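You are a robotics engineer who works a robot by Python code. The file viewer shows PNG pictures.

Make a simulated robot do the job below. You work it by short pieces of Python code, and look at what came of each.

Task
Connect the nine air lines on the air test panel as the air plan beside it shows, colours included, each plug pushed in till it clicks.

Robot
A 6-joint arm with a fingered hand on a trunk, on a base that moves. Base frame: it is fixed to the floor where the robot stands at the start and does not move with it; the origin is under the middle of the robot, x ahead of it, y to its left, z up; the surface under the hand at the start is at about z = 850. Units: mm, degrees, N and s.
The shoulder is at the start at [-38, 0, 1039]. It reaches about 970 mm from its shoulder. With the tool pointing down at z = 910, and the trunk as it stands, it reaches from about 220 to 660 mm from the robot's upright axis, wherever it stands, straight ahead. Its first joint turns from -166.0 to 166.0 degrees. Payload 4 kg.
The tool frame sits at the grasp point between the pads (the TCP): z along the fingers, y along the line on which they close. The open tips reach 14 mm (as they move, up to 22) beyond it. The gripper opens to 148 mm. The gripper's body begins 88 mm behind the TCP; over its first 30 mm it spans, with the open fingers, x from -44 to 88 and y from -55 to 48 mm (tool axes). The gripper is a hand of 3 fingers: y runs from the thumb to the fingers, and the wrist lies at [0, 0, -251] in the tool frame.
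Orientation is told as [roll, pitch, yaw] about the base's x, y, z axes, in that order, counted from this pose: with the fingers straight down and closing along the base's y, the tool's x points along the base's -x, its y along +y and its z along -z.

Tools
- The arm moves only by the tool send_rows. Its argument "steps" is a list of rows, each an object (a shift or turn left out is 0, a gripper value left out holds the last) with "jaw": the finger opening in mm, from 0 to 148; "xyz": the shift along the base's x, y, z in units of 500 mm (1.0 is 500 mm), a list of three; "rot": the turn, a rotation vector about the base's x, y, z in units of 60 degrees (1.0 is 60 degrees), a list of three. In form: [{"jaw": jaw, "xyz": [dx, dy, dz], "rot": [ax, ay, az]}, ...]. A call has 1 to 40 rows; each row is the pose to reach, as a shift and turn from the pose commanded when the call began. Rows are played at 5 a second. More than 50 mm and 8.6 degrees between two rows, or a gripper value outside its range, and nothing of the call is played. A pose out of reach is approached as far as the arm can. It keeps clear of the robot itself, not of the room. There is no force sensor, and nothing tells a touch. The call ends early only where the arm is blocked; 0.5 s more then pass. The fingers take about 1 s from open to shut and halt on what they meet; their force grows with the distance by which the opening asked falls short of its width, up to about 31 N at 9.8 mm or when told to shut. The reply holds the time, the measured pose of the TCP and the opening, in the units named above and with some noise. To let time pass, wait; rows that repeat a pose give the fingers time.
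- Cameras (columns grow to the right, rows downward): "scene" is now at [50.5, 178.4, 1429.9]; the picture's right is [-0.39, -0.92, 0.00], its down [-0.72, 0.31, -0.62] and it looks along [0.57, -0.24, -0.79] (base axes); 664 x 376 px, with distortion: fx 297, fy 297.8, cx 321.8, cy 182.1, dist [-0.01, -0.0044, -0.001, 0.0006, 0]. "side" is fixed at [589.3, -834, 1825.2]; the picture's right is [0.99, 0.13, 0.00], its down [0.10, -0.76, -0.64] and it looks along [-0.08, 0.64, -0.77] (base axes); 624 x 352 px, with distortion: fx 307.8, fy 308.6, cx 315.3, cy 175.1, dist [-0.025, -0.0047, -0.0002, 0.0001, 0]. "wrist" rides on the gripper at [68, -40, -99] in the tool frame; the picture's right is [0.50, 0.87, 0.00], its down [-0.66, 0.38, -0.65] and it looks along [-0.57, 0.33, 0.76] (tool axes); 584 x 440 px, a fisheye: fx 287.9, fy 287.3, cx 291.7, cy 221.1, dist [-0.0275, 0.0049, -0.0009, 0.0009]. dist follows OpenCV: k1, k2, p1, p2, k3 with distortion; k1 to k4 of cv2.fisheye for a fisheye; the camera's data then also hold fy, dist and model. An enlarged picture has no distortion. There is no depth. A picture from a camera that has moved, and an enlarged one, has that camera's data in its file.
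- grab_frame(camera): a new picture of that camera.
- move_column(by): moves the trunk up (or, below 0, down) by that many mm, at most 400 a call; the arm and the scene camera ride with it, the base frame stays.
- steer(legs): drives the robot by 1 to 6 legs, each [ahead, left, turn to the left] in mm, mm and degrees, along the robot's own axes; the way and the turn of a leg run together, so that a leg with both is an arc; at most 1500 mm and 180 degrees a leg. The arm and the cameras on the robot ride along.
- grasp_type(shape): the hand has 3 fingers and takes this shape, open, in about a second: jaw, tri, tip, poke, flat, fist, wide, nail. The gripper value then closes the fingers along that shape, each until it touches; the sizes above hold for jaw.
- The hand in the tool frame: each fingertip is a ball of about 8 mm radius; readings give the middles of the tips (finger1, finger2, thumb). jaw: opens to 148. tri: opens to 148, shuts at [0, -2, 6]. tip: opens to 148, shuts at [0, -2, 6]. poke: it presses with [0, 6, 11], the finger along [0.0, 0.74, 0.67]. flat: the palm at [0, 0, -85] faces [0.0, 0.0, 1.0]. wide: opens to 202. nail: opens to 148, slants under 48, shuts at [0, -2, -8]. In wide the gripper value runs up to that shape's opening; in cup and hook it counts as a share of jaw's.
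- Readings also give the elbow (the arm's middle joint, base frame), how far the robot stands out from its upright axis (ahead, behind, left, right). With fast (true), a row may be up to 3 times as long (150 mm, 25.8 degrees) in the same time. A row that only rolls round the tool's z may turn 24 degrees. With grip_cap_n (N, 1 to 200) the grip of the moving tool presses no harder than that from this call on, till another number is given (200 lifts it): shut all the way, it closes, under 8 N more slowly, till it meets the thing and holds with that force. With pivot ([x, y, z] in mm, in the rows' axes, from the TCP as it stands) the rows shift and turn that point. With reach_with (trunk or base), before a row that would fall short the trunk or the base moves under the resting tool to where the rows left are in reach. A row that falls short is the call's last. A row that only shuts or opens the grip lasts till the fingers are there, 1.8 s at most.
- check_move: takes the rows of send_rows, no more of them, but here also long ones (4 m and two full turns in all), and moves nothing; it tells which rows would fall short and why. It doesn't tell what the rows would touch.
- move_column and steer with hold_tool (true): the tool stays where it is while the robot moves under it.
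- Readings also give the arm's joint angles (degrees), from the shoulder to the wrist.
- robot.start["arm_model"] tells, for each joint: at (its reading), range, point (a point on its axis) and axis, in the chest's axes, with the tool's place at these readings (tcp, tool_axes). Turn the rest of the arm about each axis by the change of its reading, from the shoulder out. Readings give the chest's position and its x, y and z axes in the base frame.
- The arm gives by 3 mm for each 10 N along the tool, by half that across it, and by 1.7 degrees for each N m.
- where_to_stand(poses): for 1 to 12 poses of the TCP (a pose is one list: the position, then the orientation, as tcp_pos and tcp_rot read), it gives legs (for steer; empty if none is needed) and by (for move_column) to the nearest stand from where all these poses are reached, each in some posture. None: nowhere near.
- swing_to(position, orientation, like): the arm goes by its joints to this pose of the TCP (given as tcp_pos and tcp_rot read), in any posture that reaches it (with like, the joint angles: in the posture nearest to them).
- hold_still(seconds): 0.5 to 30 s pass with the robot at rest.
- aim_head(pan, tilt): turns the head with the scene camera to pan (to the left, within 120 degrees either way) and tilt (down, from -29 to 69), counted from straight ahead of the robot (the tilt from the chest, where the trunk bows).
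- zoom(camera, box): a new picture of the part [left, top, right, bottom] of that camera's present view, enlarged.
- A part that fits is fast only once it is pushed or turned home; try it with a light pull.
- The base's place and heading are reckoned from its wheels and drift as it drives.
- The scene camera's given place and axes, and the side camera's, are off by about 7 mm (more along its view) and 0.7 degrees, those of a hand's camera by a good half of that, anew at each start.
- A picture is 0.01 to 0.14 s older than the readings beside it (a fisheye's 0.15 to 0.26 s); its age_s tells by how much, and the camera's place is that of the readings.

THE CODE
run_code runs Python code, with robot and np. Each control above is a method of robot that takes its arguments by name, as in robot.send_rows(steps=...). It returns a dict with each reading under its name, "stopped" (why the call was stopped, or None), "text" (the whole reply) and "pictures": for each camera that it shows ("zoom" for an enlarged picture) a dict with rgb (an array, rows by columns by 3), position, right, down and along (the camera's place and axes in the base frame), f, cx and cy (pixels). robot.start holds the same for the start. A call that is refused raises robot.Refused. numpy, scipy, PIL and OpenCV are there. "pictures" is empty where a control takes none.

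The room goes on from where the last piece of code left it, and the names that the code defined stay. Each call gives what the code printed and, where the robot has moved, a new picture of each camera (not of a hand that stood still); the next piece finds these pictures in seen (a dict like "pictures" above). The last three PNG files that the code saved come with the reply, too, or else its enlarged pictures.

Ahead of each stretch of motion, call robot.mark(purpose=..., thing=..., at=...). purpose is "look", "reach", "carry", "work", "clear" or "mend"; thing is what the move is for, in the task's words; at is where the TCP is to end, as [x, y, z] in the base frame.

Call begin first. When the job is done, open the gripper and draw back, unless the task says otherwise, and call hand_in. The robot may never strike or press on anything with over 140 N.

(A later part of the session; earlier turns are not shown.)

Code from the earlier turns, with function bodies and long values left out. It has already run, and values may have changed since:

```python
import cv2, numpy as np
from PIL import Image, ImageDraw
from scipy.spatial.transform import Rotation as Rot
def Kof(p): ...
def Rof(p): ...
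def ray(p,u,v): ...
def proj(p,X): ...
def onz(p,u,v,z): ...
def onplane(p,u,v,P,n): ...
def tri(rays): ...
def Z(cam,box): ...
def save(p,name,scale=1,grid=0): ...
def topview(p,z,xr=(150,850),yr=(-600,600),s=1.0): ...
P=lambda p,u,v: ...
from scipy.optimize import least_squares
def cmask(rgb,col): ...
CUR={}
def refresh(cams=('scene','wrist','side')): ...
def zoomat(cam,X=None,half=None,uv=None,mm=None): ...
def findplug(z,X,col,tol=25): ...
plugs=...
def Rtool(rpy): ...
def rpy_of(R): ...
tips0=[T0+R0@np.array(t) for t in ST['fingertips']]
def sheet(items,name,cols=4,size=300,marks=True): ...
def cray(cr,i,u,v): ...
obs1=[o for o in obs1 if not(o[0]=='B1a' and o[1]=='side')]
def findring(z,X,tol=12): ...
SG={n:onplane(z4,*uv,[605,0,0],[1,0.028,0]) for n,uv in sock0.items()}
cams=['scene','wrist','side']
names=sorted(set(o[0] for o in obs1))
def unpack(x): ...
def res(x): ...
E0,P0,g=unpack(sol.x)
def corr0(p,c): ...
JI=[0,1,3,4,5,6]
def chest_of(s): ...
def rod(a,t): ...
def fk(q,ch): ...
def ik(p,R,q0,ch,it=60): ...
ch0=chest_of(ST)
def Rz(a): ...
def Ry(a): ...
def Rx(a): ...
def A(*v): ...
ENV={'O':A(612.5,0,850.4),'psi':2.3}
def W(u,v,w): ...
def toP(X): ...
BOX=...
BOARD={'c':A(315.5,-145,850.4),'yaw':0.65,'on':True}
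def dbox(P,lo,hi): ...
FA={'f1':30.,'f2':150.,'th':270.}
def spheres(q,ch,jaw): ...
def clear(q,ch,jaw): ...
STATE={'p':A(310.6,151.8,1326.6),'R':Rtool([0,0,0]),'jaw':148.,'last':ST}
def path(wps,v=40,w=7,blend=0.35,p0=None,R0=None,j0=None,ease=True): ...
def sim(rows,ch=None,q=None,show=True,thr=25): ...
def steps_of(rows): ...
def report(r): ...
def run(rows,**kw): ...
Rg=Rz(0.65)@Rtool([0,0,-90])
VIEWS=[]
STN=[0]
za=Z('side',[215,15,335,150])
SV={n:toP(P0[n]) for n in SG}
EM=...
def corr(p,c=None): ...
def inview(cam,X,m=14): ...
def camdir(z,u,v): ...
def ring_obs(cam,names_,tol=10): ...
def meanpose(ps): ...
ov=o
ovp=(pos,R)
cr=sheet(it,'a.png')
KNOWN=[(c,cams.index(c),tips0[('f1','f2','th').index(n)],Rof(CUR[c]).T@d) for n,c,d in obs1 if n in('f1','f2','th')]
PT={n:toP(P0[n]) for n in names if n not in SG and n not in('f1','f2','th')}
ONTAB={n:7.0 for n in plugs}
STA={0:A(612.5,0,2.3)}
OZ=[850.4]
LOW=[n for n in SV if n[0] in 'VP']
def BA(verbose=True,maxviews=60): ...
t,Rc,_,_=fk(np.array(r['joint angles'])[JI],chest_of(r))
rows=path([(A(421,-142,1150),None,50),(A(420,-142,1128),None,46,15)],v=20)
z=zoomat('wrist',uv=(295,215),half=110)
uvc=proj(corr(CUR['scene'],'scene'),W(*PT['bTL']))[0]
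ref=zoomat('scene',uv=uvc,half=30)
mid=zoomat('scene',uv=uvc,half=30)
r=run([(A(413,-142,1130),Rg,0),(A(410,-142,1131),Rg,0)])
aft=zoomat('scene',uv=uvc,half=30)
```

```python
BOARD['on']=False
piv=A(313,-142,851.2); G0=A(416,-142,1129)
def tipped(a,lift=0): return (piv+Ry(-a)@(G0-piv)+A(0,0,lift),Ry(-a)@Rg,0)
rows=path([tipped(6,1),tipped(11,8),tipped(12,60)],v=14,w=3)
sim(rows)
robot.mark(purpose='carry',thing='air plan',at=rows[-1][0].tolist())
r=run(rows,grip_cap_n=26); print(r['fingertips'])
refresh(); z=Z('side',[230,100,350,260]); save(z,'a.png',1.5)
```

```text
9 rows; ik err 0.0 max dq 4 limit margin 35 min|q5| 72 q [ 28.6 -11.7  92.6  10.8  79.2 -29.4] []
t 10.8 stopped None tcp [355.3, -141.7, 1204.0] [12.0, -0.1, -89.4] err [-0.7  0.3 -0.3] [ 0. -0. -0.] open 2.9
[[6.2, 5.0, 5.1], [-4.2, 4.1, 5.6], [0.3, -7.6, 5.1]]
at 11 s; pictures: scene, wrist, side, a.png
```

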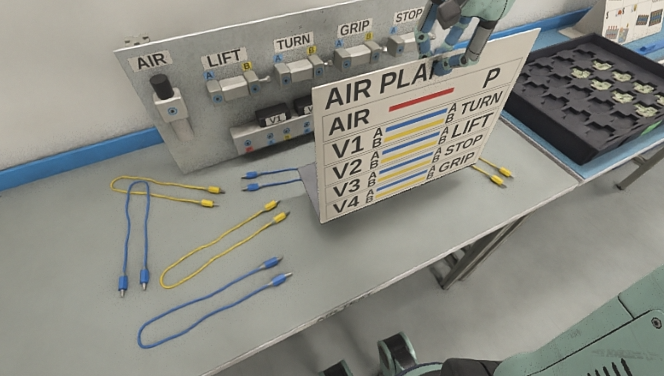

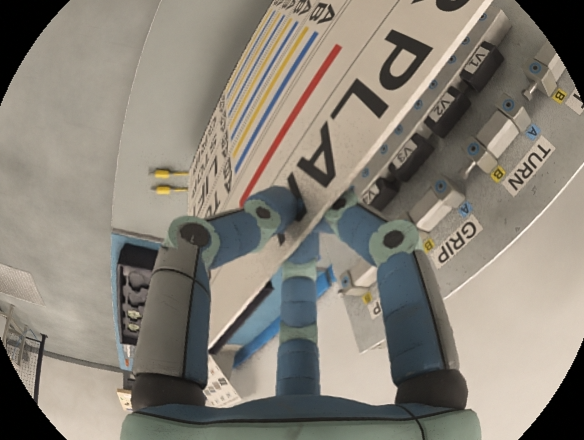

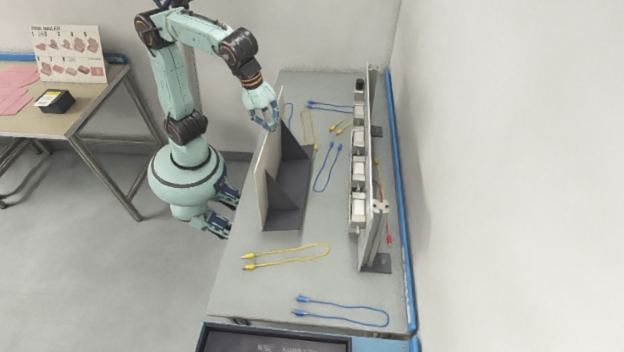

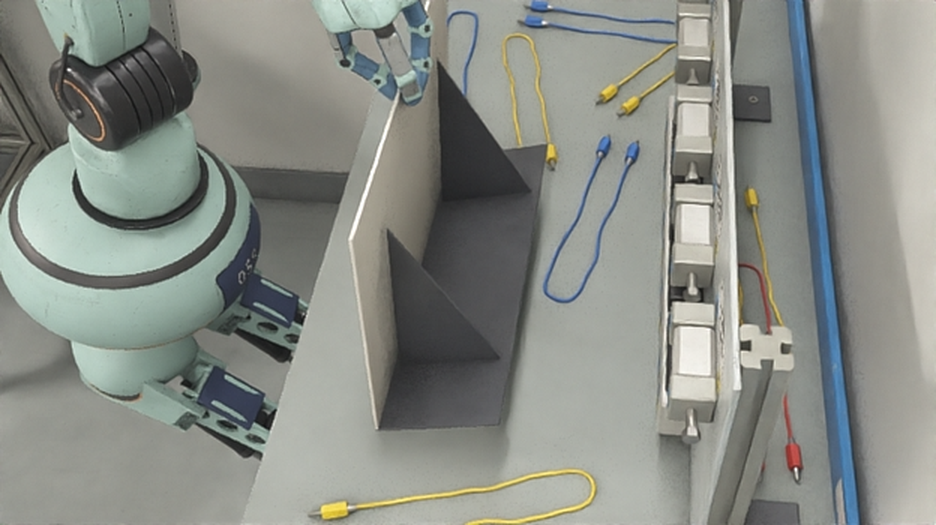

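```python
def addview(cam='wrist',names_=None,tol=8,extra=None,minn=1):
    o,ps=ring_obs(cam,names_ or list(SV),tol)
    if extra: o.update(extra)
    p=CUR[cam]
    if len(o)>=minn: VIEWS.append(dict(cam=cam,stn=STN[0],pos=np.array(p['position']),R=Rof(p),obs=o))
    print(cam,'rings',list(o))
    return o
addview('wrist'); addview('scene'); BA()
BPTS=np.array([[x*0.342,y,x*0.94] for x in np.linspace(0,304,6) for y in np.linspace(-200,200,11)]+[[135,y,0] for y in np.linspace(-200,200,11)])
Btool=((BPTS@Rz(0.65).T+A(313,-142,851.2))-G0)@Rg
def simboard(rows,ch,q):
    m1=(1e9,);m2=(1e9,)
    for i,(p,R,j) in enumerate(rows):
        q,e=ik(p,R,q,ch); B=p+Btool@R.T; C,r,nm=spheres(q,ch,j)
        k=[n in('upper','fore') for n in nm]; Cc=np.vstack([C[k],ch[0]+ch[1]@A(30,0,-120)]); rr=np.r_[r[k],85]
        m1=min(m1,((np.linalg.norm(B[:,None]-Cc[None],axis=2)-rr).min(),i))
        for kk,bx in BOX.items():
            if kk!='table': m2=min(m2,(dbox(toP(B),*bx).min(),i,kk))
    print('board-arm',m1,'board-env',m2)
def placed(a,lift,yaw,org):
    p,R,j=tipped(a,lift); Q=Rz(yaw-0.65); return (org+Q@(p-piv),Q@R,0)
org=W(-200,575,0); yawB=ENV['psi']+90
sh=A(40,330,0); chs=(ch0[0]+sh,ch0[1])
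wps=[placed(12,60,12,A(345,370,851.2)),placed(12,60,60,A(375,440,851.2)),placed(12,55,yawB,org+A(0,-40,0)),placed(12,25,yawB,org)]
rows=path(wps,v=25,w=5,p0=STATE['p']+sh); q=np.array(STATE['last']['joint angles'])[JI]
s=sim(rows,chs,q); simboard(rows,chs,q)
rows2=path([placed(11,3,yawB,org),placed(6,0,yawB,org),placed(0,0,yawB,org)],p0=rows[-1][0],R0=rows[-1][1],v=12,w=3); sim(rows2,chs,s['q'])
```

```text
wrist rings ['TB', 'GA', 'SB', 'V2A', 'V2B', 'V3A', 'V3B', 'V4A']
scene rings ['AIR', 'LA', 'LB', 'TA', 'TB', 'GA', 'P', 'V1A', 'V1B', 'GB', 'SA', 'V2A']
cost 21.4 n 95 worst [('TL', 2, 2.2), ('B3a', 2, 1.3), ('B3b', 2, 1.2)] wrist [-2.01 -4.92 -7.15 -0.1   0.02  0.1 ] sta [610.07   1.41   2.24] oz 851.0 rows 73.9 213.9 last e [ 0.01 -0.   -0.03  0.01 -0.    0.01]
27 rows; ik err 0.0 max dq 5 limit margin 31 min|q5| 77 q [-36.4   1.   84.4   3.8  79.4 -57.2] []
board-arm (np.float64(196.78816594746604), 23) board-env (np.float64(32.90011697302464), 26, 'wallL')
8 rows; ik err 0.0 max dq 3 limit margin 31 min|q5| 77 q [-47.4  12.6  75.8  -7.7  84.5 -44.6] [(14, 'hand-wallL', 7), (17, 'fore-wallL', 7)]
at 11 s; pictures: 190_zoom.png, 191_zoom.png, 192_zoom.png
```

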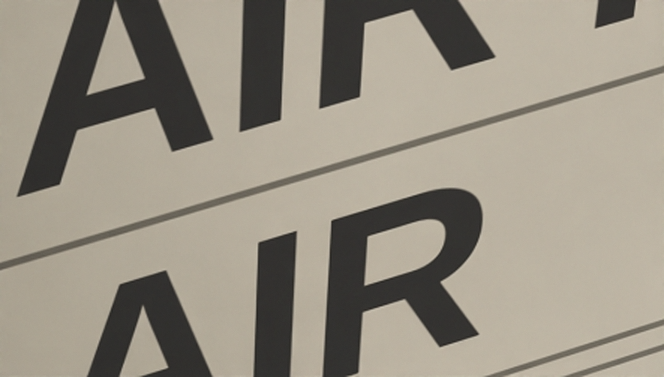

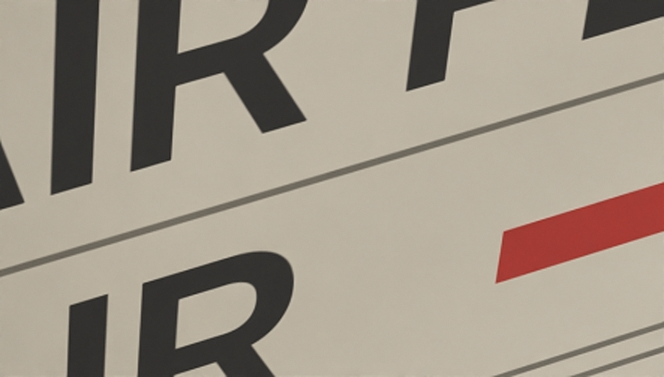

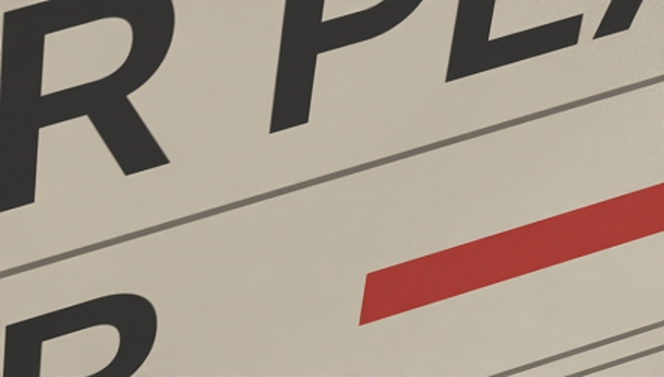

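```python
def after_base(r,newstn=True):
    STATE.update(p=np.array(r['tcp_pos']),R=Rtool(r['tcp_rot']),last=r)
    if newstn:
        k=max(STA)+1; STA[k]=STA[STN[0]].copy(); STN[0]=k
    print({k:r[k] for k in('t','stopped','tcp_pos','tcp_rot','robot x, y, heading','chest position','chest axes','trunk travel left (down, up)','stands out')})
robot.mark(purpose='carry',thing='air plan',at=(STATE['p']+A(115,320,0)).tolist())
r=robot.steer(legs=[[115,320,0]]); after_base(r)
```

```text
{'t': 14.5, 'stopped': None, 'tcp_pos': [472.3, 187.8, 1203.7], 'tcp_rot': [12.0, -0.1, -89.4], 'robot x, y, heading': [117.1, 328.3, -0.1], 'chest position': [49.3, 328.4, 1044.4], 'chest axes': [[0.9831, 0.0008, -0.1829], [-0.0008, 1.0, 0.0001], [0.1829, 0.0, 0.9831]], 'trunk travel left (down, up)': [-190.0, 127.0], 'stands out': [385.0, 310.0, 355.0, 260.0]}
at 15 s; pictures: scene, wrist, side
```

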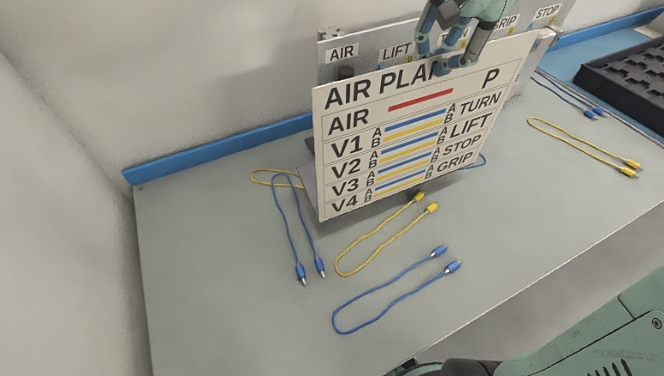

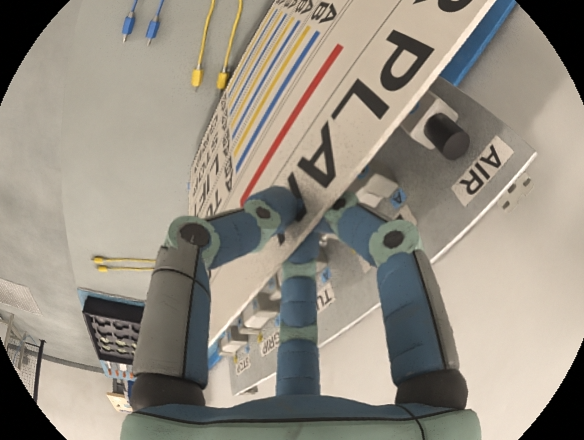

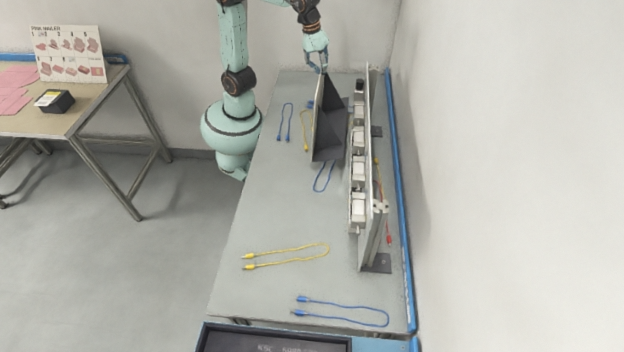

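```python
PCOL={n:c for n,(x,y,c) in plugs.items()}
def plug_obs(cam,names_,tol=14,amin=320,amax=470):
    o={}
    for n in names_:
        X=W(*PT[n])
        if not inview(cam,X): continue
        z=zoomat(cam,uv=proj(corr(CUR[cam],cam),X)[0],half=max(20,32*CUR[cam]['f']/np.linalg.norm(X-CUR[cam]['position']))); zc=corr(z)
        f=findplug(zc,X,PCOL[n],tol)
        if f is not None:
            cosang=ray(zc,*f[0])[1]@zc['along']
            if amin<f[1]*cosang<amax or amin==0: o[n]=camdir(z,*f[0])
    return o
refresh()
o=addview('scene',extra=plug_obs('scene',['B1a','B1b','B2a','B2b','Y1b','Y3a','Y3b'],amin=250)); print(list(o))
o=addview('wrist',extra=plug_obs('wrist',['B1a','B1b','Y1a','Y1b','Y3a'],amin=250)); print(list(o))
BA()
def topP(p,w=0,ur=(-460,240),vr=(-650,800),s=0.85):
    us=np.arange(ur[1],ur[0],-1/s); vs=np.arange(vr[1],vr[0],-1/s); U,V=np.meshgrid(us,vs,indexing='ij')
    P=np.stack([U.ravel(),V.ravel(),np.full(U.size,w)],1)@Rz(ENV['psi']).T+ENV['O']
    uv=proj(p,P).astype(np.float32).reshape(U.shape+(2,)); dd=P-p['position']; front=(dd@p['along']/np.linalg.norm(dd,axis=1)>0.3).reshape(U.shape)
    im=cv2.remap(p['rgb'],uv[...,0],uv[...,1],cv2.INTER_CUBIC); im[~front]=0
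    im=Image.fromarray(im); d=ImageDraw.Draw(im); g=100 if s<1.6 else 50
    for u in range(int(np.ceil(ur[0]/g))*g,int(ur[1]),g):
        d.text((2,(ur[1]-u)*s-5),str(u),fill='red')
        for v in range(int(np.ceil(vr[0]/g))*g,int(vr[1]),g):
            a_,b_=(vr[1]-v)*s,(ur[1]-u)*s; d.line([(a_-3,b_),(a_+3,b_)],fill='red');d.line([(a_,b_-3),(a_,b_+3)],fill='red')
    for v in range(int(np.ceil(vr[0]/g))*g,int(vr[1]),g): d.text(((vr[1]-v)*s-8,2),str(v),fill='red')
    return im
topP(corr(CUR['scene'],'scene'),ur=(-480,280),vr=(-100,850),s=1.1).save('a.png')
```

```text
scene rings ['SA', 'B1a', 'B2a', 'B2b', 'Y1b', 'Y3a', 'Y3b']
['SA', 'B1a', 'B2a', 'B2b', 'Y1b', 'Y3a', 'Y3b']
wrist rings ['TB', 'GA', 'GB', 'SA', 'B1a', 'B1b', 'Y1a', 'Y1b', 'Y3a']
['TB', 'GA', 'GB', 'SA', 'B1a', 'B1b', 'Y1a', 'Y1b', 'Y3a']
cost 26.5 n 111 worst [('TL', 2, 2.4), ('Y3a', 7, 1.4), ('B3a', 2, 1.2)] wrist [-2.03 -4.86 -7.85 -0.1   0.01  0.12] sta [612.62  -0.44   2.36] oz 850.4 rows 74.5 214.6 last e [-0.01  0.08 -0.74  0.02 -0.04  0.05]
at 15 s; pictures: a.png
```

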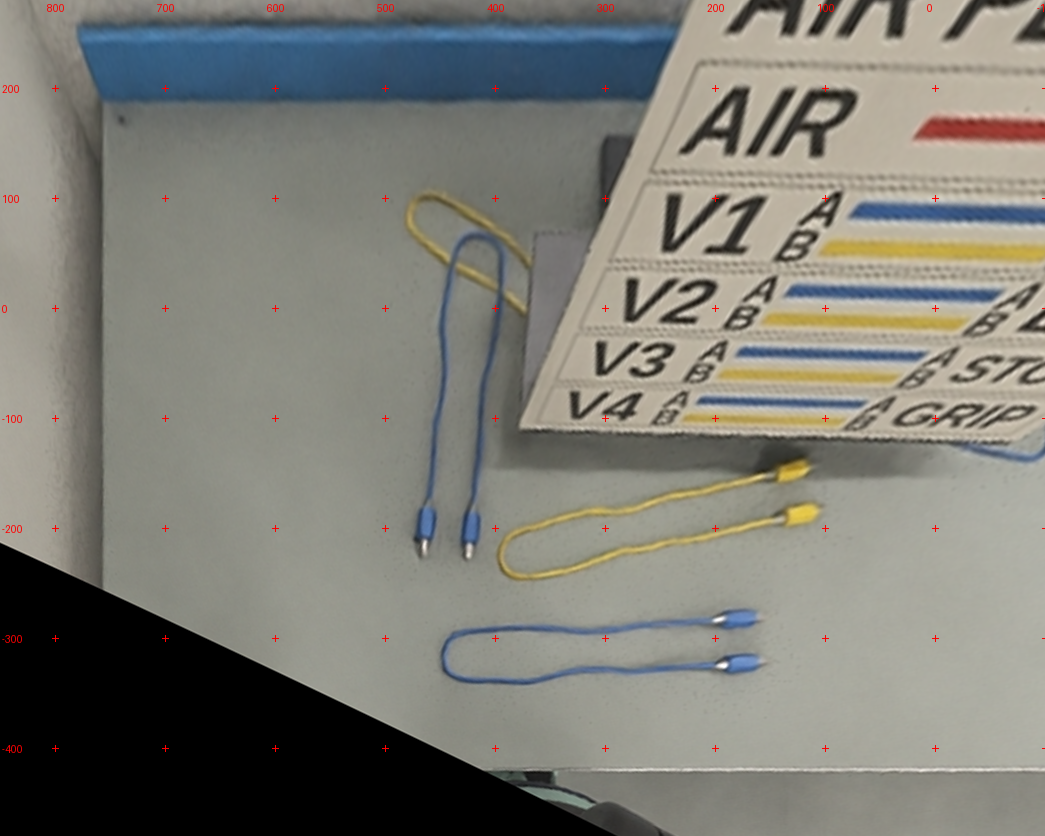

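```python
BOX['wallL']=([-1500,758,-800],[300,900,1500]); BOX['table']=([-420,-600,-30],[205,757,0]); BOX['rail']=([190,-1500,0],[205,757,40])
org=W(-190,575,0.8); yawB=ENV['psi']+90
wps=[placed(12,60,10,A(385,340,851.2)),placed(12,60,55,A(385,440,851.2)),placed(12,55,yawB,org+A(0,-35,0)),placed(12,20,yawB,org)]
rows=path(wps,v=25,w=5); q=np.array(STATE['last']['joint angles'])[JI]
s=sim(rows); simboard(rows,chest_of(STATE['last']),q)
robot.mark(purpose='carry',thing='air plan',at=placed(0,0,yawB,org)[0].tolist())
r=run(rows); print(r['fingertips'])
```

```text
27 rows; ik err 0.0 max dq 6 limit margin 33 min|q5| 76 q [-42.7  -7.   95.5   2.1  75.9 -50.9] []
board-arm (np.float64(157.27970077295433), 23) board-env (np.float64(22.127989848408248), 11, 'reg')
t 20.5 stopped None tcp [398.0, 610.7, 1163.4] [11.9, -0.3, 2.4] err [ 0.2  1.5 -0.9] [-0.1 -0.2  0.1] open 2.9
[[6.2, 5.0, 5.1], [-4.2, 4.1, 5.6], [0.3, -7.6, 5.1]]
at 20 s; pictures: scene, wrist, side
```

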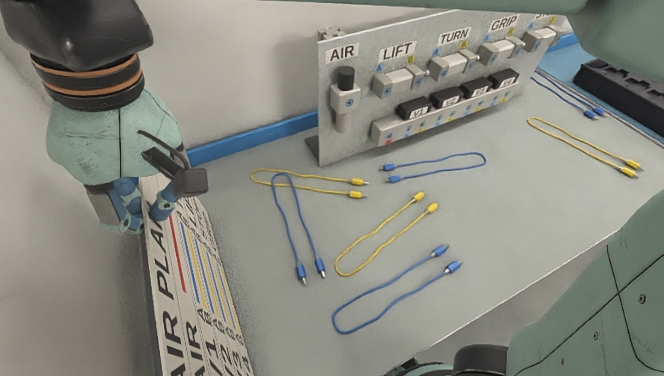

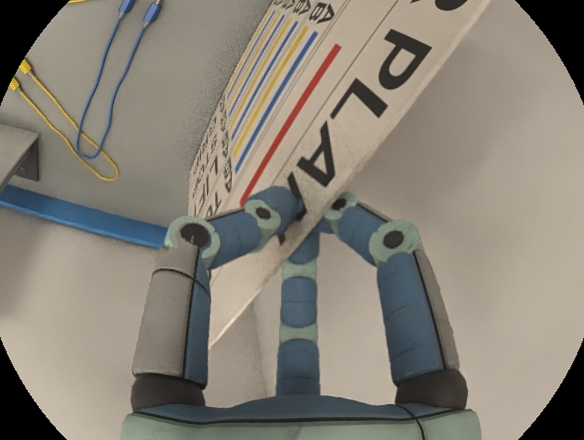

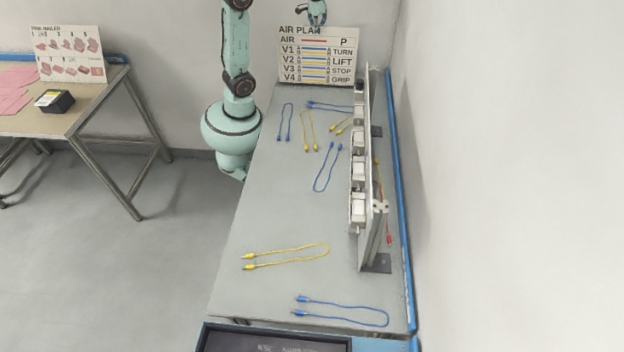

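```python
org2=W(-190,562,0.8)
rows=path([placed(10,2,yawB,org2+A(0,6,0)),placed(5,0,yawB,org2),placed(0,-1,yawB,org2)],v=12,w=3); sim(rows)
r=run(rows)
refresh(); z=Z('side',[265,0,385,110]); z2=zoomat('wrist',uv=(200,130),half=110)
Image.fromarray(np.hstack([z['rgb'],cv2.resize(z2['rgb'],(350,350))])).save('a.png')
```

```text
7 rows; ik err 0.0 max dq 3 limit margin 34 min|q5| 75 q [-52.5   4.2  88.6  -8.4  80.9 -38.9] []
t 22.2 stopped None tcp [396.5, 660.8, 1135.5] [0.4, -0.3, 2.5] err [-0.1  4.6  7.5] [ 0.4 -0.3  0.1] open 3.6
at 22 s; pictures: scene, wrist, side, a.png
```

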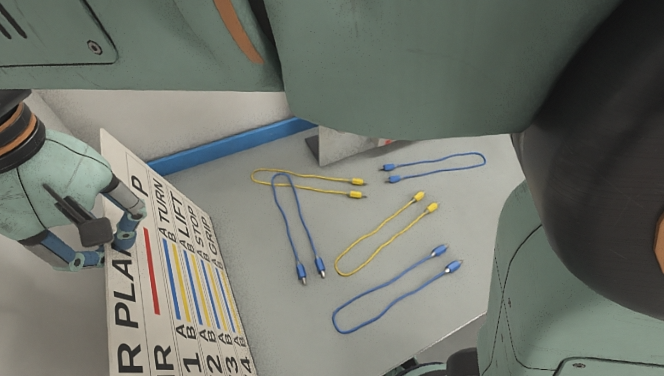

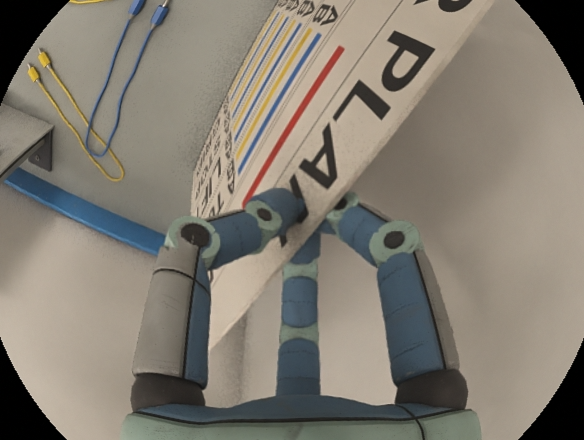

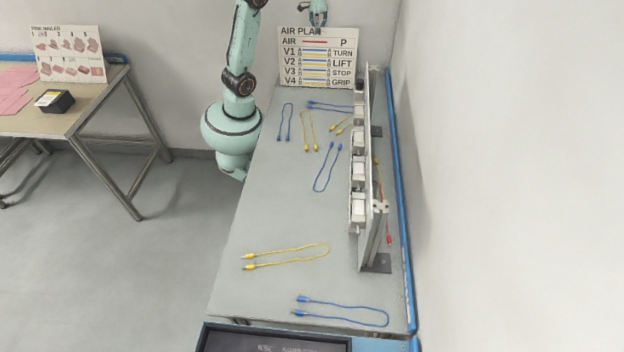

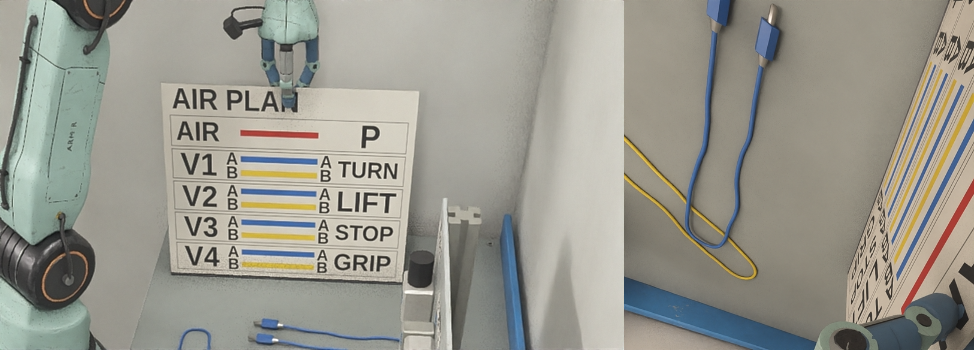

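```python
print('scene',[toP(onz(corr(CUR['scene'],'scene'),u,v,ENV['O'][2])) for u,v in [(212,219),(256,370)]])
zz2=corr(z2); k=z2['rgb'].shape[0]/350
print('wrist',[toP(onz(zz2,(u-624)*k,v*k,ENV['O'][2])) for u,v in [(847,274),(948,3)]])
print('side',[toP(onz(corr(z,'side'),u,v,ENV['O'][2])) for u,v in [(170,274),(401,282)]], toP(STATE['last']['tcp_pos']))
```

```text
scene [array([  4.7, 597.7,   0. ]), array([-323. ,  598.1,    0. ])]
wrist [array([ 16.4, 600.5,   0. ]), array([-305. ,  597.1,    0. ])]
side [array([-388.4,  598.9,    0. ]), array([ 12. , 608.9,   0. ])] [-188.7  669.6  285.1]
at 22 s; pictures: none, as the robot has not moved
```

```python
Rb=placed(3,0,yawB,org2)[1]
rows=path([(W(-189,682,282),Rb,0),(W(-189,699,277.5),Rb,0)],v=9); sim(rows)
robot.mark(purpose='carry',thing='air plan',at=rows[-1][0].tolist())
r=run(rows)
robot.mark(purpose='clear',thing='air plan',at=W(-189,690,345).tolist())
r=run([(W(-189,700,278),Rb,25),(W(-189,702,278),Rb,46)]+path([(W(-189,703,310),Rb,46),(W(-189,685,345),Rb,46)],p0=W(-189,702,278),j0=46,v=20))
```

```text
5 rows; ik err 0.0 max dq 1 limit margin 34 min|q5| 79 q [-54.3   6.8  85.4  -6.8  79.3 -37.5] [(17, 'hand-wallL', 4)]
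t 23.6 stopped None tcp [395.5, 691.9, 1128.6] [3.0, -0.2, 2.5] err [0.5 1.7 0.7] [ 0.  -0.2  0.1] open 3.0
t 25.4 stopped None tcp [394.3, 678.0, 1197.0] [3.3, -0.2, 2.5] err [-1.3  1.8  1.6] [ 0.3 -0.2  0.1] open 47.6
at 25 s; pictures: scene, wrist, side
```

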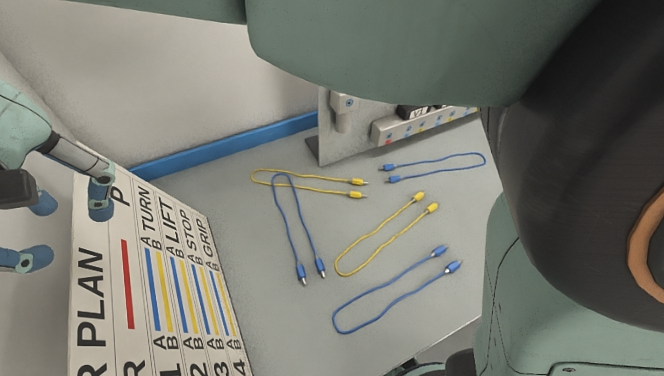

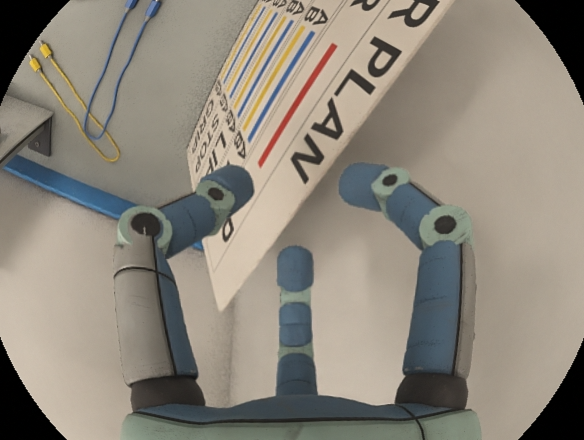

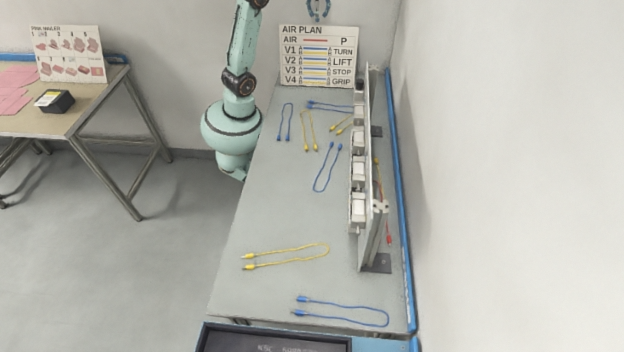

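```python
BOARD.update(c=W(-189,598,0),yaw=ENV['psi']+90,on=True); BOARDP=(A(-189,598,0),90)
refresh()
a1=corr(Z('side',[365,0,425,90]),'side'); a2=corr(zoomat('wrist',uv=(215,290),half=90)); a3=corr(Z('side',[360,105,410,165]),'side')
def enh(rgb):
    g=cv2.GaussianBlur(rgb,(0,0),1.0); l=cv2.cvtColor(g,cv2.COLOR_RGB2LAB); l[...,0]=cv2.createCLAHE(4,(2,2)).apply(l[...,0]); return cv2.cvtColor(l,cv2.COLOR_LAB2RGB)
save(enh(a1['rgb']),'a.png'); save(enh(a2['rgb']),'b.png'); save(a3,'c.png',1.5)
```

```text
at 25 s; pictures: a.png, b.png, c.png
```

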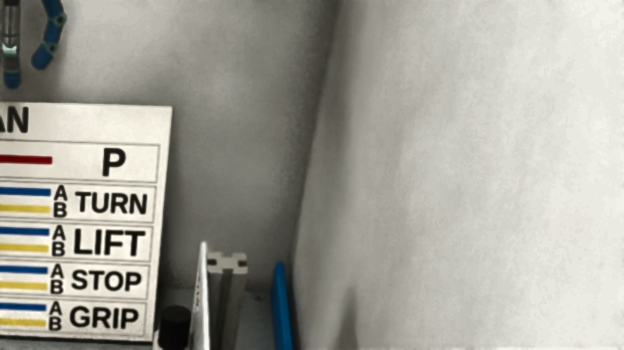

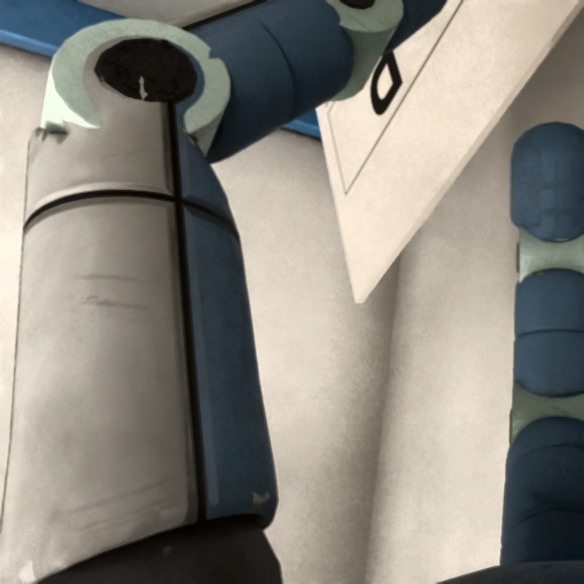

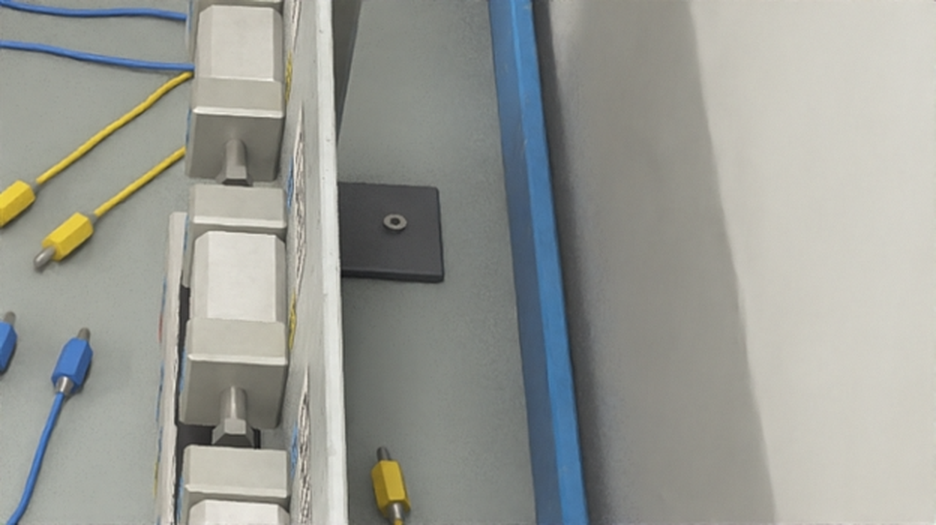

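```python
def flat(r_):
    o,d=r_; d=A(d[0],d[1],0); return A(o[0],o[1],0),d/np.linalg.norm(d)
def st0(p):  # side camera lives in station 0's frame
    s=STA[0]; c=STA[STN[0]]; Q=Rz(c[2]-s[2]); q=dict(p)
    q['position']=Q@(p['position']-A(s[0],s[1],0))+A(c[0],c[1],0)
    for k in('right','down','along'): q[k]=Q@p[k]
    return q
a1s,a3s=st0(a1),st0(a3)
for s_,w_ in [((315,130),(388,380)),((330,45),(372,540))]:
    print('corner',toP(tri([flat(ray(a1s,*s_)),flat(ray(a2,*w_))])[0]))
tz=ENV['O'][2]
print('foot',[toP(onz(a3s,u/1.5,v/1.5,tz+5)) for u,v in[(441,278),(438,186)]],'plug',toP(onz(a3s,391/1.5,487/1.5,tz+7)),toP(onz(a3s,382/1.5,448/1.5,tz+7)),'rail',toP(onz(a3s,520/1.5,300/1.5,tz)),toP(onz(a3s,568/1.5,300/1.5,tz+50)))
def Rhand(a,cam_up):
    # tool z along a; the camera's radial direction toward cam_up
    a=np.array(a,float); a/=np.linalg.norm(a); c=np.array(cam_up,float); c=c-a*(c@a); c/=np.linalg.norm(c)
    return np.stack([c,np.cross(a,c),a],1)@Rz(30)
def dirP(az,el): return Rz(ENV['psi']+az)@A(np.cos(np.radians(el)),0,-np.sin(np.radians(el)))
UP=A(0,0,1)
Rl=Rhand(dirP(-90,20),UP); print(Rl@A(0.866,-0.5,0))
rows=path([(W(-100,560,400),Rhand(dirP(-60,70),Rz(ENV['psi'])@A(-0.6,-0.8,0))),(W(60,400,300),Rhand(dirP(-75,35),UP)),(W(125,290,200),Rl)]); s=sim(rows)
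```

```text
corner [ 214.4  798.  -850.4]
corner [ 212.1  798.6 -850.4]
foot [array([149.2, 232.1,   5. ]), array([150.9, 305.2,   5. ])] plug [117.7  77.8   7. ] [114.1 103.8   7. ] rail [190.7 224.3   0. ] [201.9 172.3  50. ]
[ 0.  -0.3  0.9]
19 rows; ik err 0.0 max dq 8 limit margin 10 min|q5| 93 q [ -18.1   45.4   54.7  -68.8   97.9 -125.2] [(-8, 'finger-postL', 17), (-2, 'tip-postL', 17), (21, 'finger-plate', 16), (21, 'tip-plate', 16)]
at 25 s; pictures: none, as the robot has not moved
```

```python
qa=A(21.0,4.4,75.5,3.8,90.5,-21.1); t,R,pts,axs=fk(qa,ch0); zc=corr(za,'side')
im=Image.fromarray(za['rgb']).resize((1872,1050),Image.LANCZOS); d=ImageDraw.Draw(im)
def circ(c,ax,r,col):
    e1=np.cross(ax,A(0.3,0.2,1)); e1/=np.linalg.norm(e1); e2=np.cross(ax,e1); a_=np.linspace(0,2*np.pi,50)
    d.line([tuple(3*u+1) for u in proj(zc,c+r*(np.outer(np.cos(a_),e1)+np.outer(np.sin(a_),e2)))],fill=col)
for s in(-45,45): circ(pts[4]+axs[4]*s,axs[4],35,'red')
e3=np.cross(axs[3],axs[4])
for l in (70,110,200):
    c=pts[4]-axs[3]*l; d.line([tuple(3*u+1) for u in proj(zc,[c+a*33*e3+b*38*axs[4] for a,b in[(1,1),(1,-1),(-1,-1),(-1,1),(1,1)]])],fill='blue')
for z_,r_ in[(-200,40),(-165,30),(-110,48),(-88,48)]: circ(t+R[:,2]*z_,R[:,2],r_,'yellow')
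im.crop((400,0,1400,1050)).save('a.png')
```

```text
at 25 s; pictures: a.png
```

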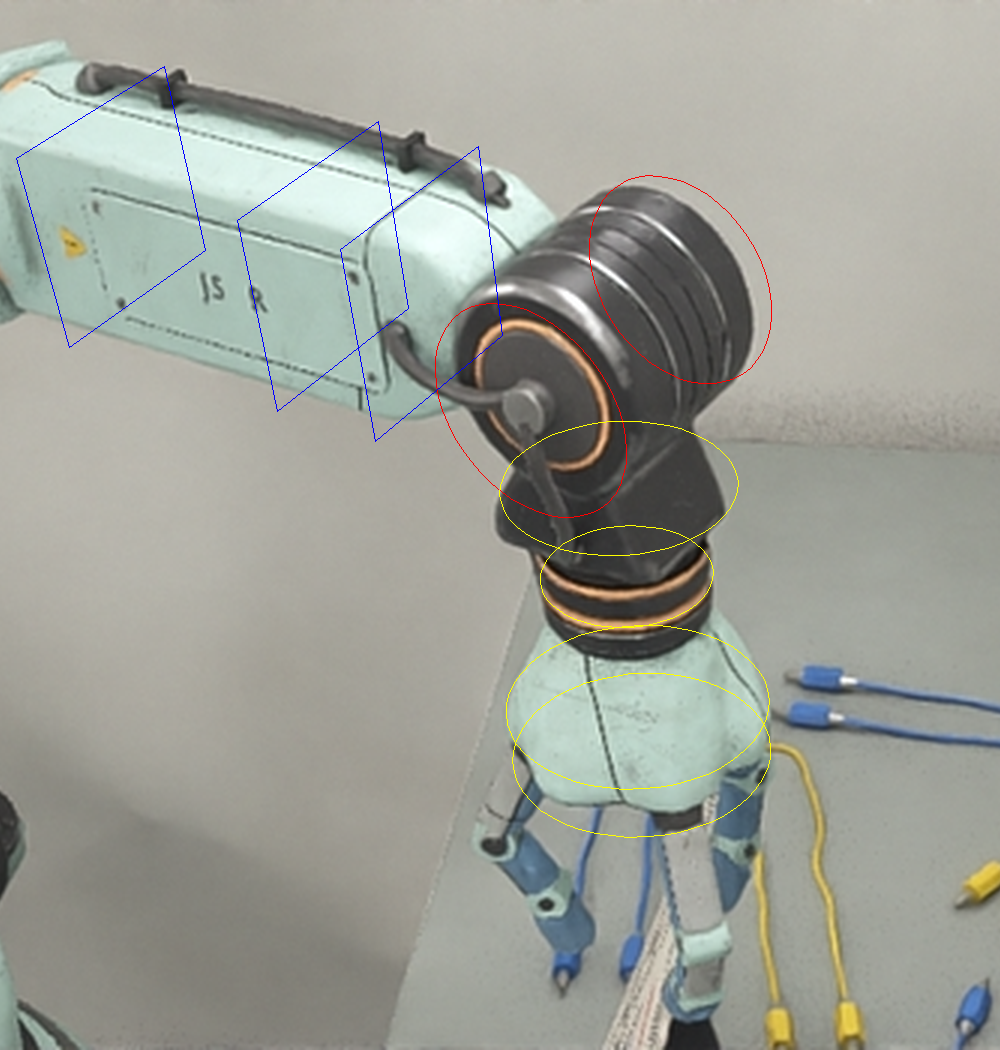

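```python
BOX.update(wall=([213,-1500,-800],[300,900,1500]),wallL=([-1500,796,-800],[300,900,1500]),rail=([190,-1500,0],[205,757,50]),plate=([42.5,-417,0],[48,308,327]),
  postL=([48,266,0],[86,305,327]),postR=([48,-414,0],[86,-376,327]),footL=([48,232,0],[151,305,6]),footR=([48,-412,0],[153,-338,6]))
SHAPE=['jaw']
def spheres(q,ch,jaw):
    t,R,pts,axs=fk(q,ch); S=[]
    def cap(a,b,r,n,nm):
        for s in np.linspace(0,1,n): S.append((a+(b-a)*s,r,nm))
    cap(pts[1],pts[2],60,6,'upper'); cap(pts[2],pts[4]-axs[3]*230,48,3,'fore')
    for s in(-9,9): cap(pts[4]-axs[3]*230+s*axs[4],pts[4]-axs[3]*40+s*axs[4],33,12,'fore')
    for s in(-20,0,20): S.append((pts[4]+s*axs[4],35,'drum'))
    S.append((t-R[:,2]*205,39,'hand')); S.append((t-R[:,2]*180,34,'hand')); S.append((t-R[:,2]*160,34,'hand'))
    for a in range(0,360,30):
        for z_ in(-97,-122): S.append((t+R@A(36*np.cos(np.radians(a)),36*np.sin(np.radians(a)),z_),12,'hand'))
    S.append((t+R@A(71,-41,-106),19,'cam'))
    r=8+jaw/2; rk=min(43+0.55*r,72); rm=r+9; zt=6
    if SHAPE[0]=='flat': r=rk=rm=35; zt=15
    for n,a in FA.items():
        e=A(np.cos(np.radians(a)),np.sin(np.radians(a)),0)
        cap(t+R@(e*35+A(0,0,-85)),t+R@(e*rk+A(0,0,-37)),10,4,'finger'); cap(t+R@(e*rk+A(0,0,-37)),t+R@(e*rm+A(0,0,zt-15)),9.5,3,'finger')
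        S.append((t+R@(e*r+A(0,0,zt)),8,'tip'))
    return np.array([s[0] for s in S]),np.array([s[1] for s in S]),[s[2] for s in S]
robot.mark(purpose='reach',thing='yellow air line behind the panel',at=STATE['p'].tolist())
r=robot.steer(legs=[[0,65,0]],hold_tool=True); after_base(r)
Rl=Rhand(dirP(-92,14),UP)
rows=path([(W(-100,560,400),Rhand(dirP(-60,70),Rz(ENV['psi'])@A(-0.6,-0.8,0))),(W(110,420,270),Rhand(dirP(-80,32),UP)),(W(140,350,140),Rl,30)]); s=sim(rows)
```

```text
{'t': 27.3, 'stopped': None, 'tcp_pos': [393.9, 677.3, 1195.8], 'tcp_rot': [3.2, -0.1, 2.5], 'robot x, y, heading': [112.1, 390.7, 0.1], 'chest position': [48.9, 394.1, 1044.3], 'chest axes': [[0.9832, 0.0012, -0.1825], [-0.0014, 1.0, -0.0006], [0.1825, 0.0009, 0.9832]], 'trunk travel left (down, up)': [-190.0, 127.0], 'stands out': [342.0, 311.0, 356.0, 260.0]}
19 rows; ik err 0.0 max dq 8 limit margin 14 min|q5| 90 q [ -17.5   56.    47.8  -72.9  100.4 -122. ] [(14, 'finger-wall', 18), (20, 'drum-wall', 18), (21, 'hand-wall', 18)]
at 27 s; pictures: scene, wrist, side
```

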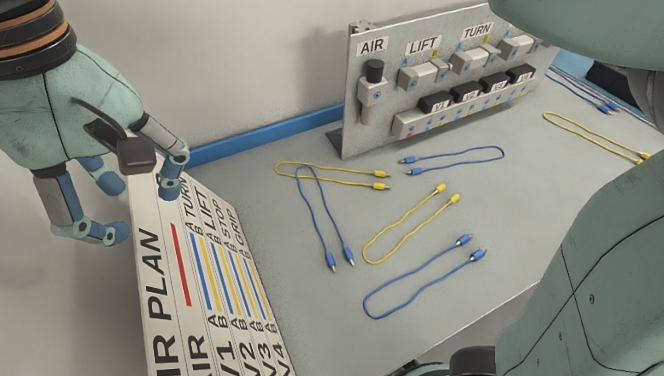

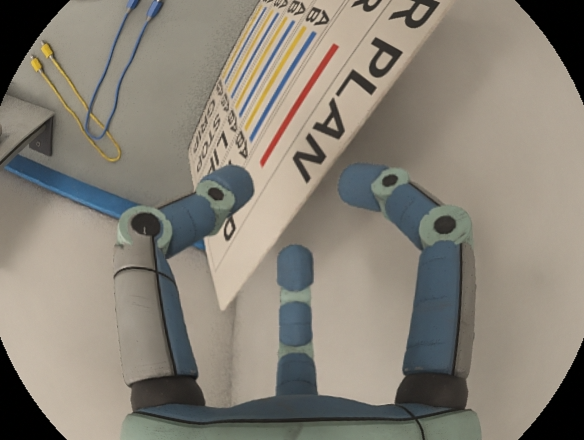

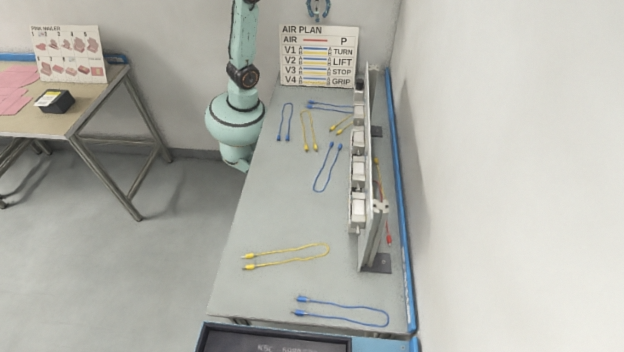

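```python
refresh()
addview('scene',extra=plug_obs('scene',['B1a','B1b','B2a','B2b','Y1a','Y1b','Y2a','Y2b','B3a','B3b'],amin=250))
addview('wrist',names_=['AIR'],extra=plug_obs('wrist',['Y2a','Y2b'],amin=250)); BA()
def setboard(): BOARD.update(c=W(*BOARDP[0]),yaw=ENV['psi']+BOARDP[1])
setboard()
SHAPE[0]='flat'
Rl=Rhand(dirP(-92,14),UP)
rows=path([(W(-100,560,400),Rhand(dirP(-60,70),Rz(ENV['psi'])@A(-0.6,-0.8,0))),(W(105,410,270),Rhand(dirP(-80,32),UP)),(W(137,325,135),Rl)]); s=sim(rows)
Rp=Rhand(dirP(-95,5),UP); tipF=A(-30.3,17.5,15)
pp=W(117,84,22)-Rp@tipF
rows2=path([(pp+A(3,60,25),Rp),(pp+A(0,0,12),Rp),(pp,Rp),(pp+Rz(ENV['psi'])@A(8,115,0),Rp)],p0=rows[-1][0],R0=Rl,v=20); s2=sim(rows2,q=s['q'],thr=30)
```

```text
scene rings ['AIR', 'LA', 'LB', 'TA', 'TB', 'GA', 'P', 'V1A', 'V1B', 'GB', 'V2A', 'V2B', 'V3A', 'V3B', 'V4A', 'V4B', 'B1a', 'B2a', 'B2b', 'Y1a', 'Y1b', 'Y2a', 'Y2b', 'B3a', 'B3b']
wrist rings ['Y2a', 'Y2b']
cost 31.3 n 138 worst [('TL', 2, 2.5), ('B3b', 2, 1.3), ('B3a', 2, 1.3)] wrist [-2.05 -4.74 -7.74 -0.08  0.02  0.11] sta [611.68   0.     2.4 ] oz 851.3 rows 73.5 213.7 last e [ 0.1  -0.02  0.14 -0.02  0.06  0.02]
19 rows; ik err 0.0 max dq 8 limit margin 14 min|q5| 90 q [ -15.5   53.9   52.7  -73.1   97.8 -119.9] [(12, 'tip-postL', 17), (17, 'finger-postL', 18), (23, 'drum-wall', 18), (24, 'hand-wall', 18)]
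20 rows; ik err 0.0 max dq 2 limit margin 18 min|q5| 86 q [  -6.    62.4   54.9  -81.6   94.3 -111.5] [(-2, 'hand-postL', 16), (4, 'finger-postL', 19), (9, 'finger-footL', 19), (9, 'tip-postL', 2), (10, 'hand-rail', 19), (13, 'fore-postL', 12), (13, 'hand-footL', 15), (14, 'finger-table', 19)]
at 27 s; pictures: 296_zoom.png, 297_zoom.png, 298_zoom.png
```

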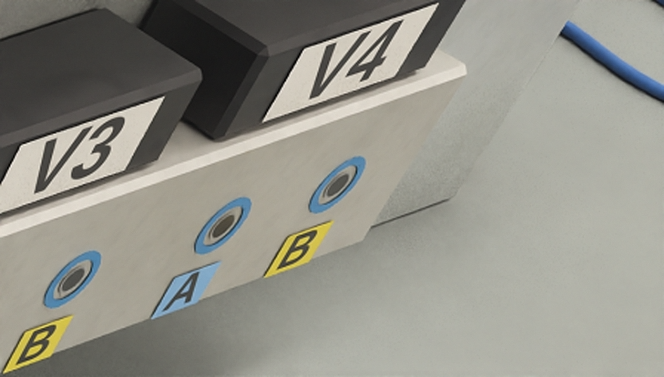

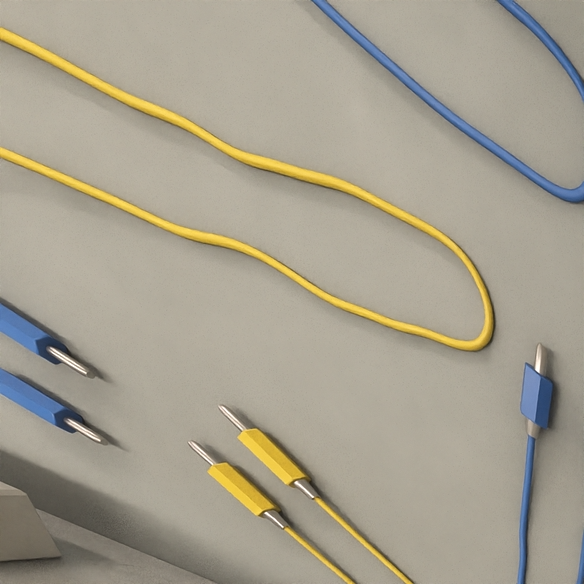

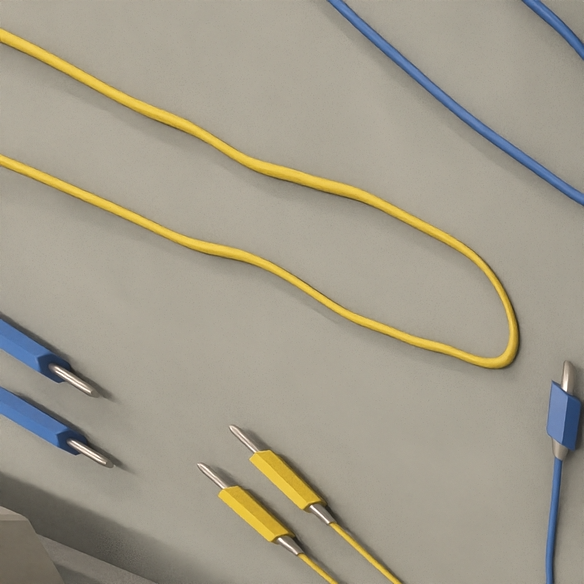

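```python
robot.mark(purpose='reach',thing='yellow air line behind the panel',at=W(147,335,135).tolist())
r=robot.grasp_type(shape='flat'); print(r['fingertips'],r['opening']); STATE['last']=r; STATE['jaw']=148.
Rl=Rhand(dirP(-90,14),UP)
rows=path([(W(-100,560,400),Rhand(dirP(-60,70),Rz(ENV['psi'])@A(-0.6,-0.8,0))),(W(115,420,260),Rhand(dirP(-80,32),UP)),(W(146,345,135),Rl)],v=35); s=sim(rows)
print(robot.check_move(steps=steps_of(rows))['text'])
r=run(rows); print(r['fingertips'],r['joint angles'],r['chest position'])
```

```text
[[14.9, 12.4, 13.6], [-17.4, 8.5, 14.2], [0.1, 30.0, -7.9]] 141.7
20 rows; ik err 0.0 max dq 7 limit margin 14 min|q5| 90 q [ -17.3   55.2   50.1  -73.7   98.1 -121.3] [(19, 'hand-wall', 19), (22, 'drum-wall', 19)]
every row is in reach
fingertips at the last pose, as now bent (base frame): [[725.0, 334.0, 989.0], [744.0, 341.0, 964.0], [717.0, 361.0, 973.0]]
t 32.7 stopped None tcp [742.5, 350.9, 988.4] [-63.5, 57.2, 24.8] err [-0.6  0.1  2.1] [-0.   0.  -0.3] open 141.7
[[11.5, 12.0, 14.4], [-14.4, 8.6, 13.7], [-0.7, 34.0, -12.2]] [-17.2, 55.2, 0.0, 50.0, -73.6, 98.4, -121.4] [48.9, 392.9, 1043.6]
at 33 s; pictures: scene, wrist, side
```

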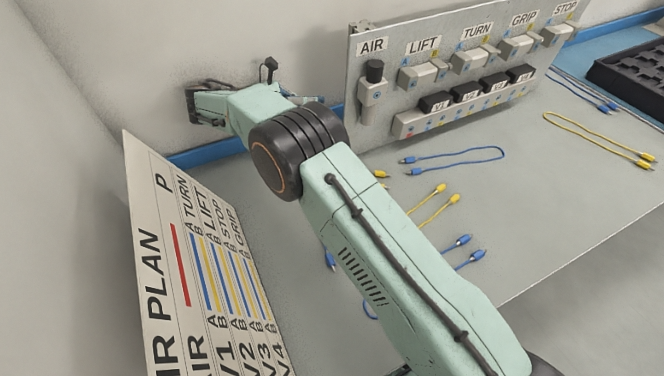

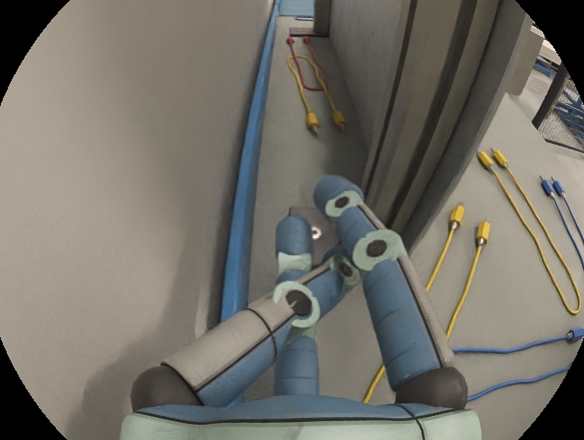

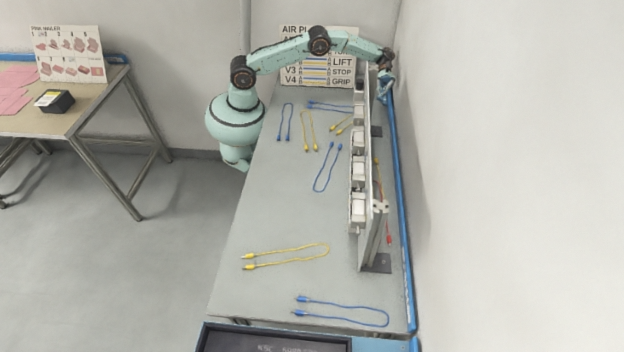

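```python
refresh()
g1=corr(Z('wrist',[265,25,365,140]),'wrist'); save(g1,'a.png',1.7)
topP(g1,w=4,ur=(30,215),vr=(-420,160),s=2.2).save('b.png')
for nm,X in [('Y4a',(118,78,7)),('Y4b',(78,72,7))]:
    f=findplug(g1,W(*X),'y'); print(nm,toP(onz(g1,*f[0],ENV['O'][2]+7)),f[1])
save(Z('scene',[170,40,370,160]),'c.png',1.3)
```

```text
Y4a [115.9  74.7   7. ] 273.33000701391325
Y4b [76.2 68.3  7. ] 262.2821139427225
at 33 s; pictures: a.png, b.png, c.png
```

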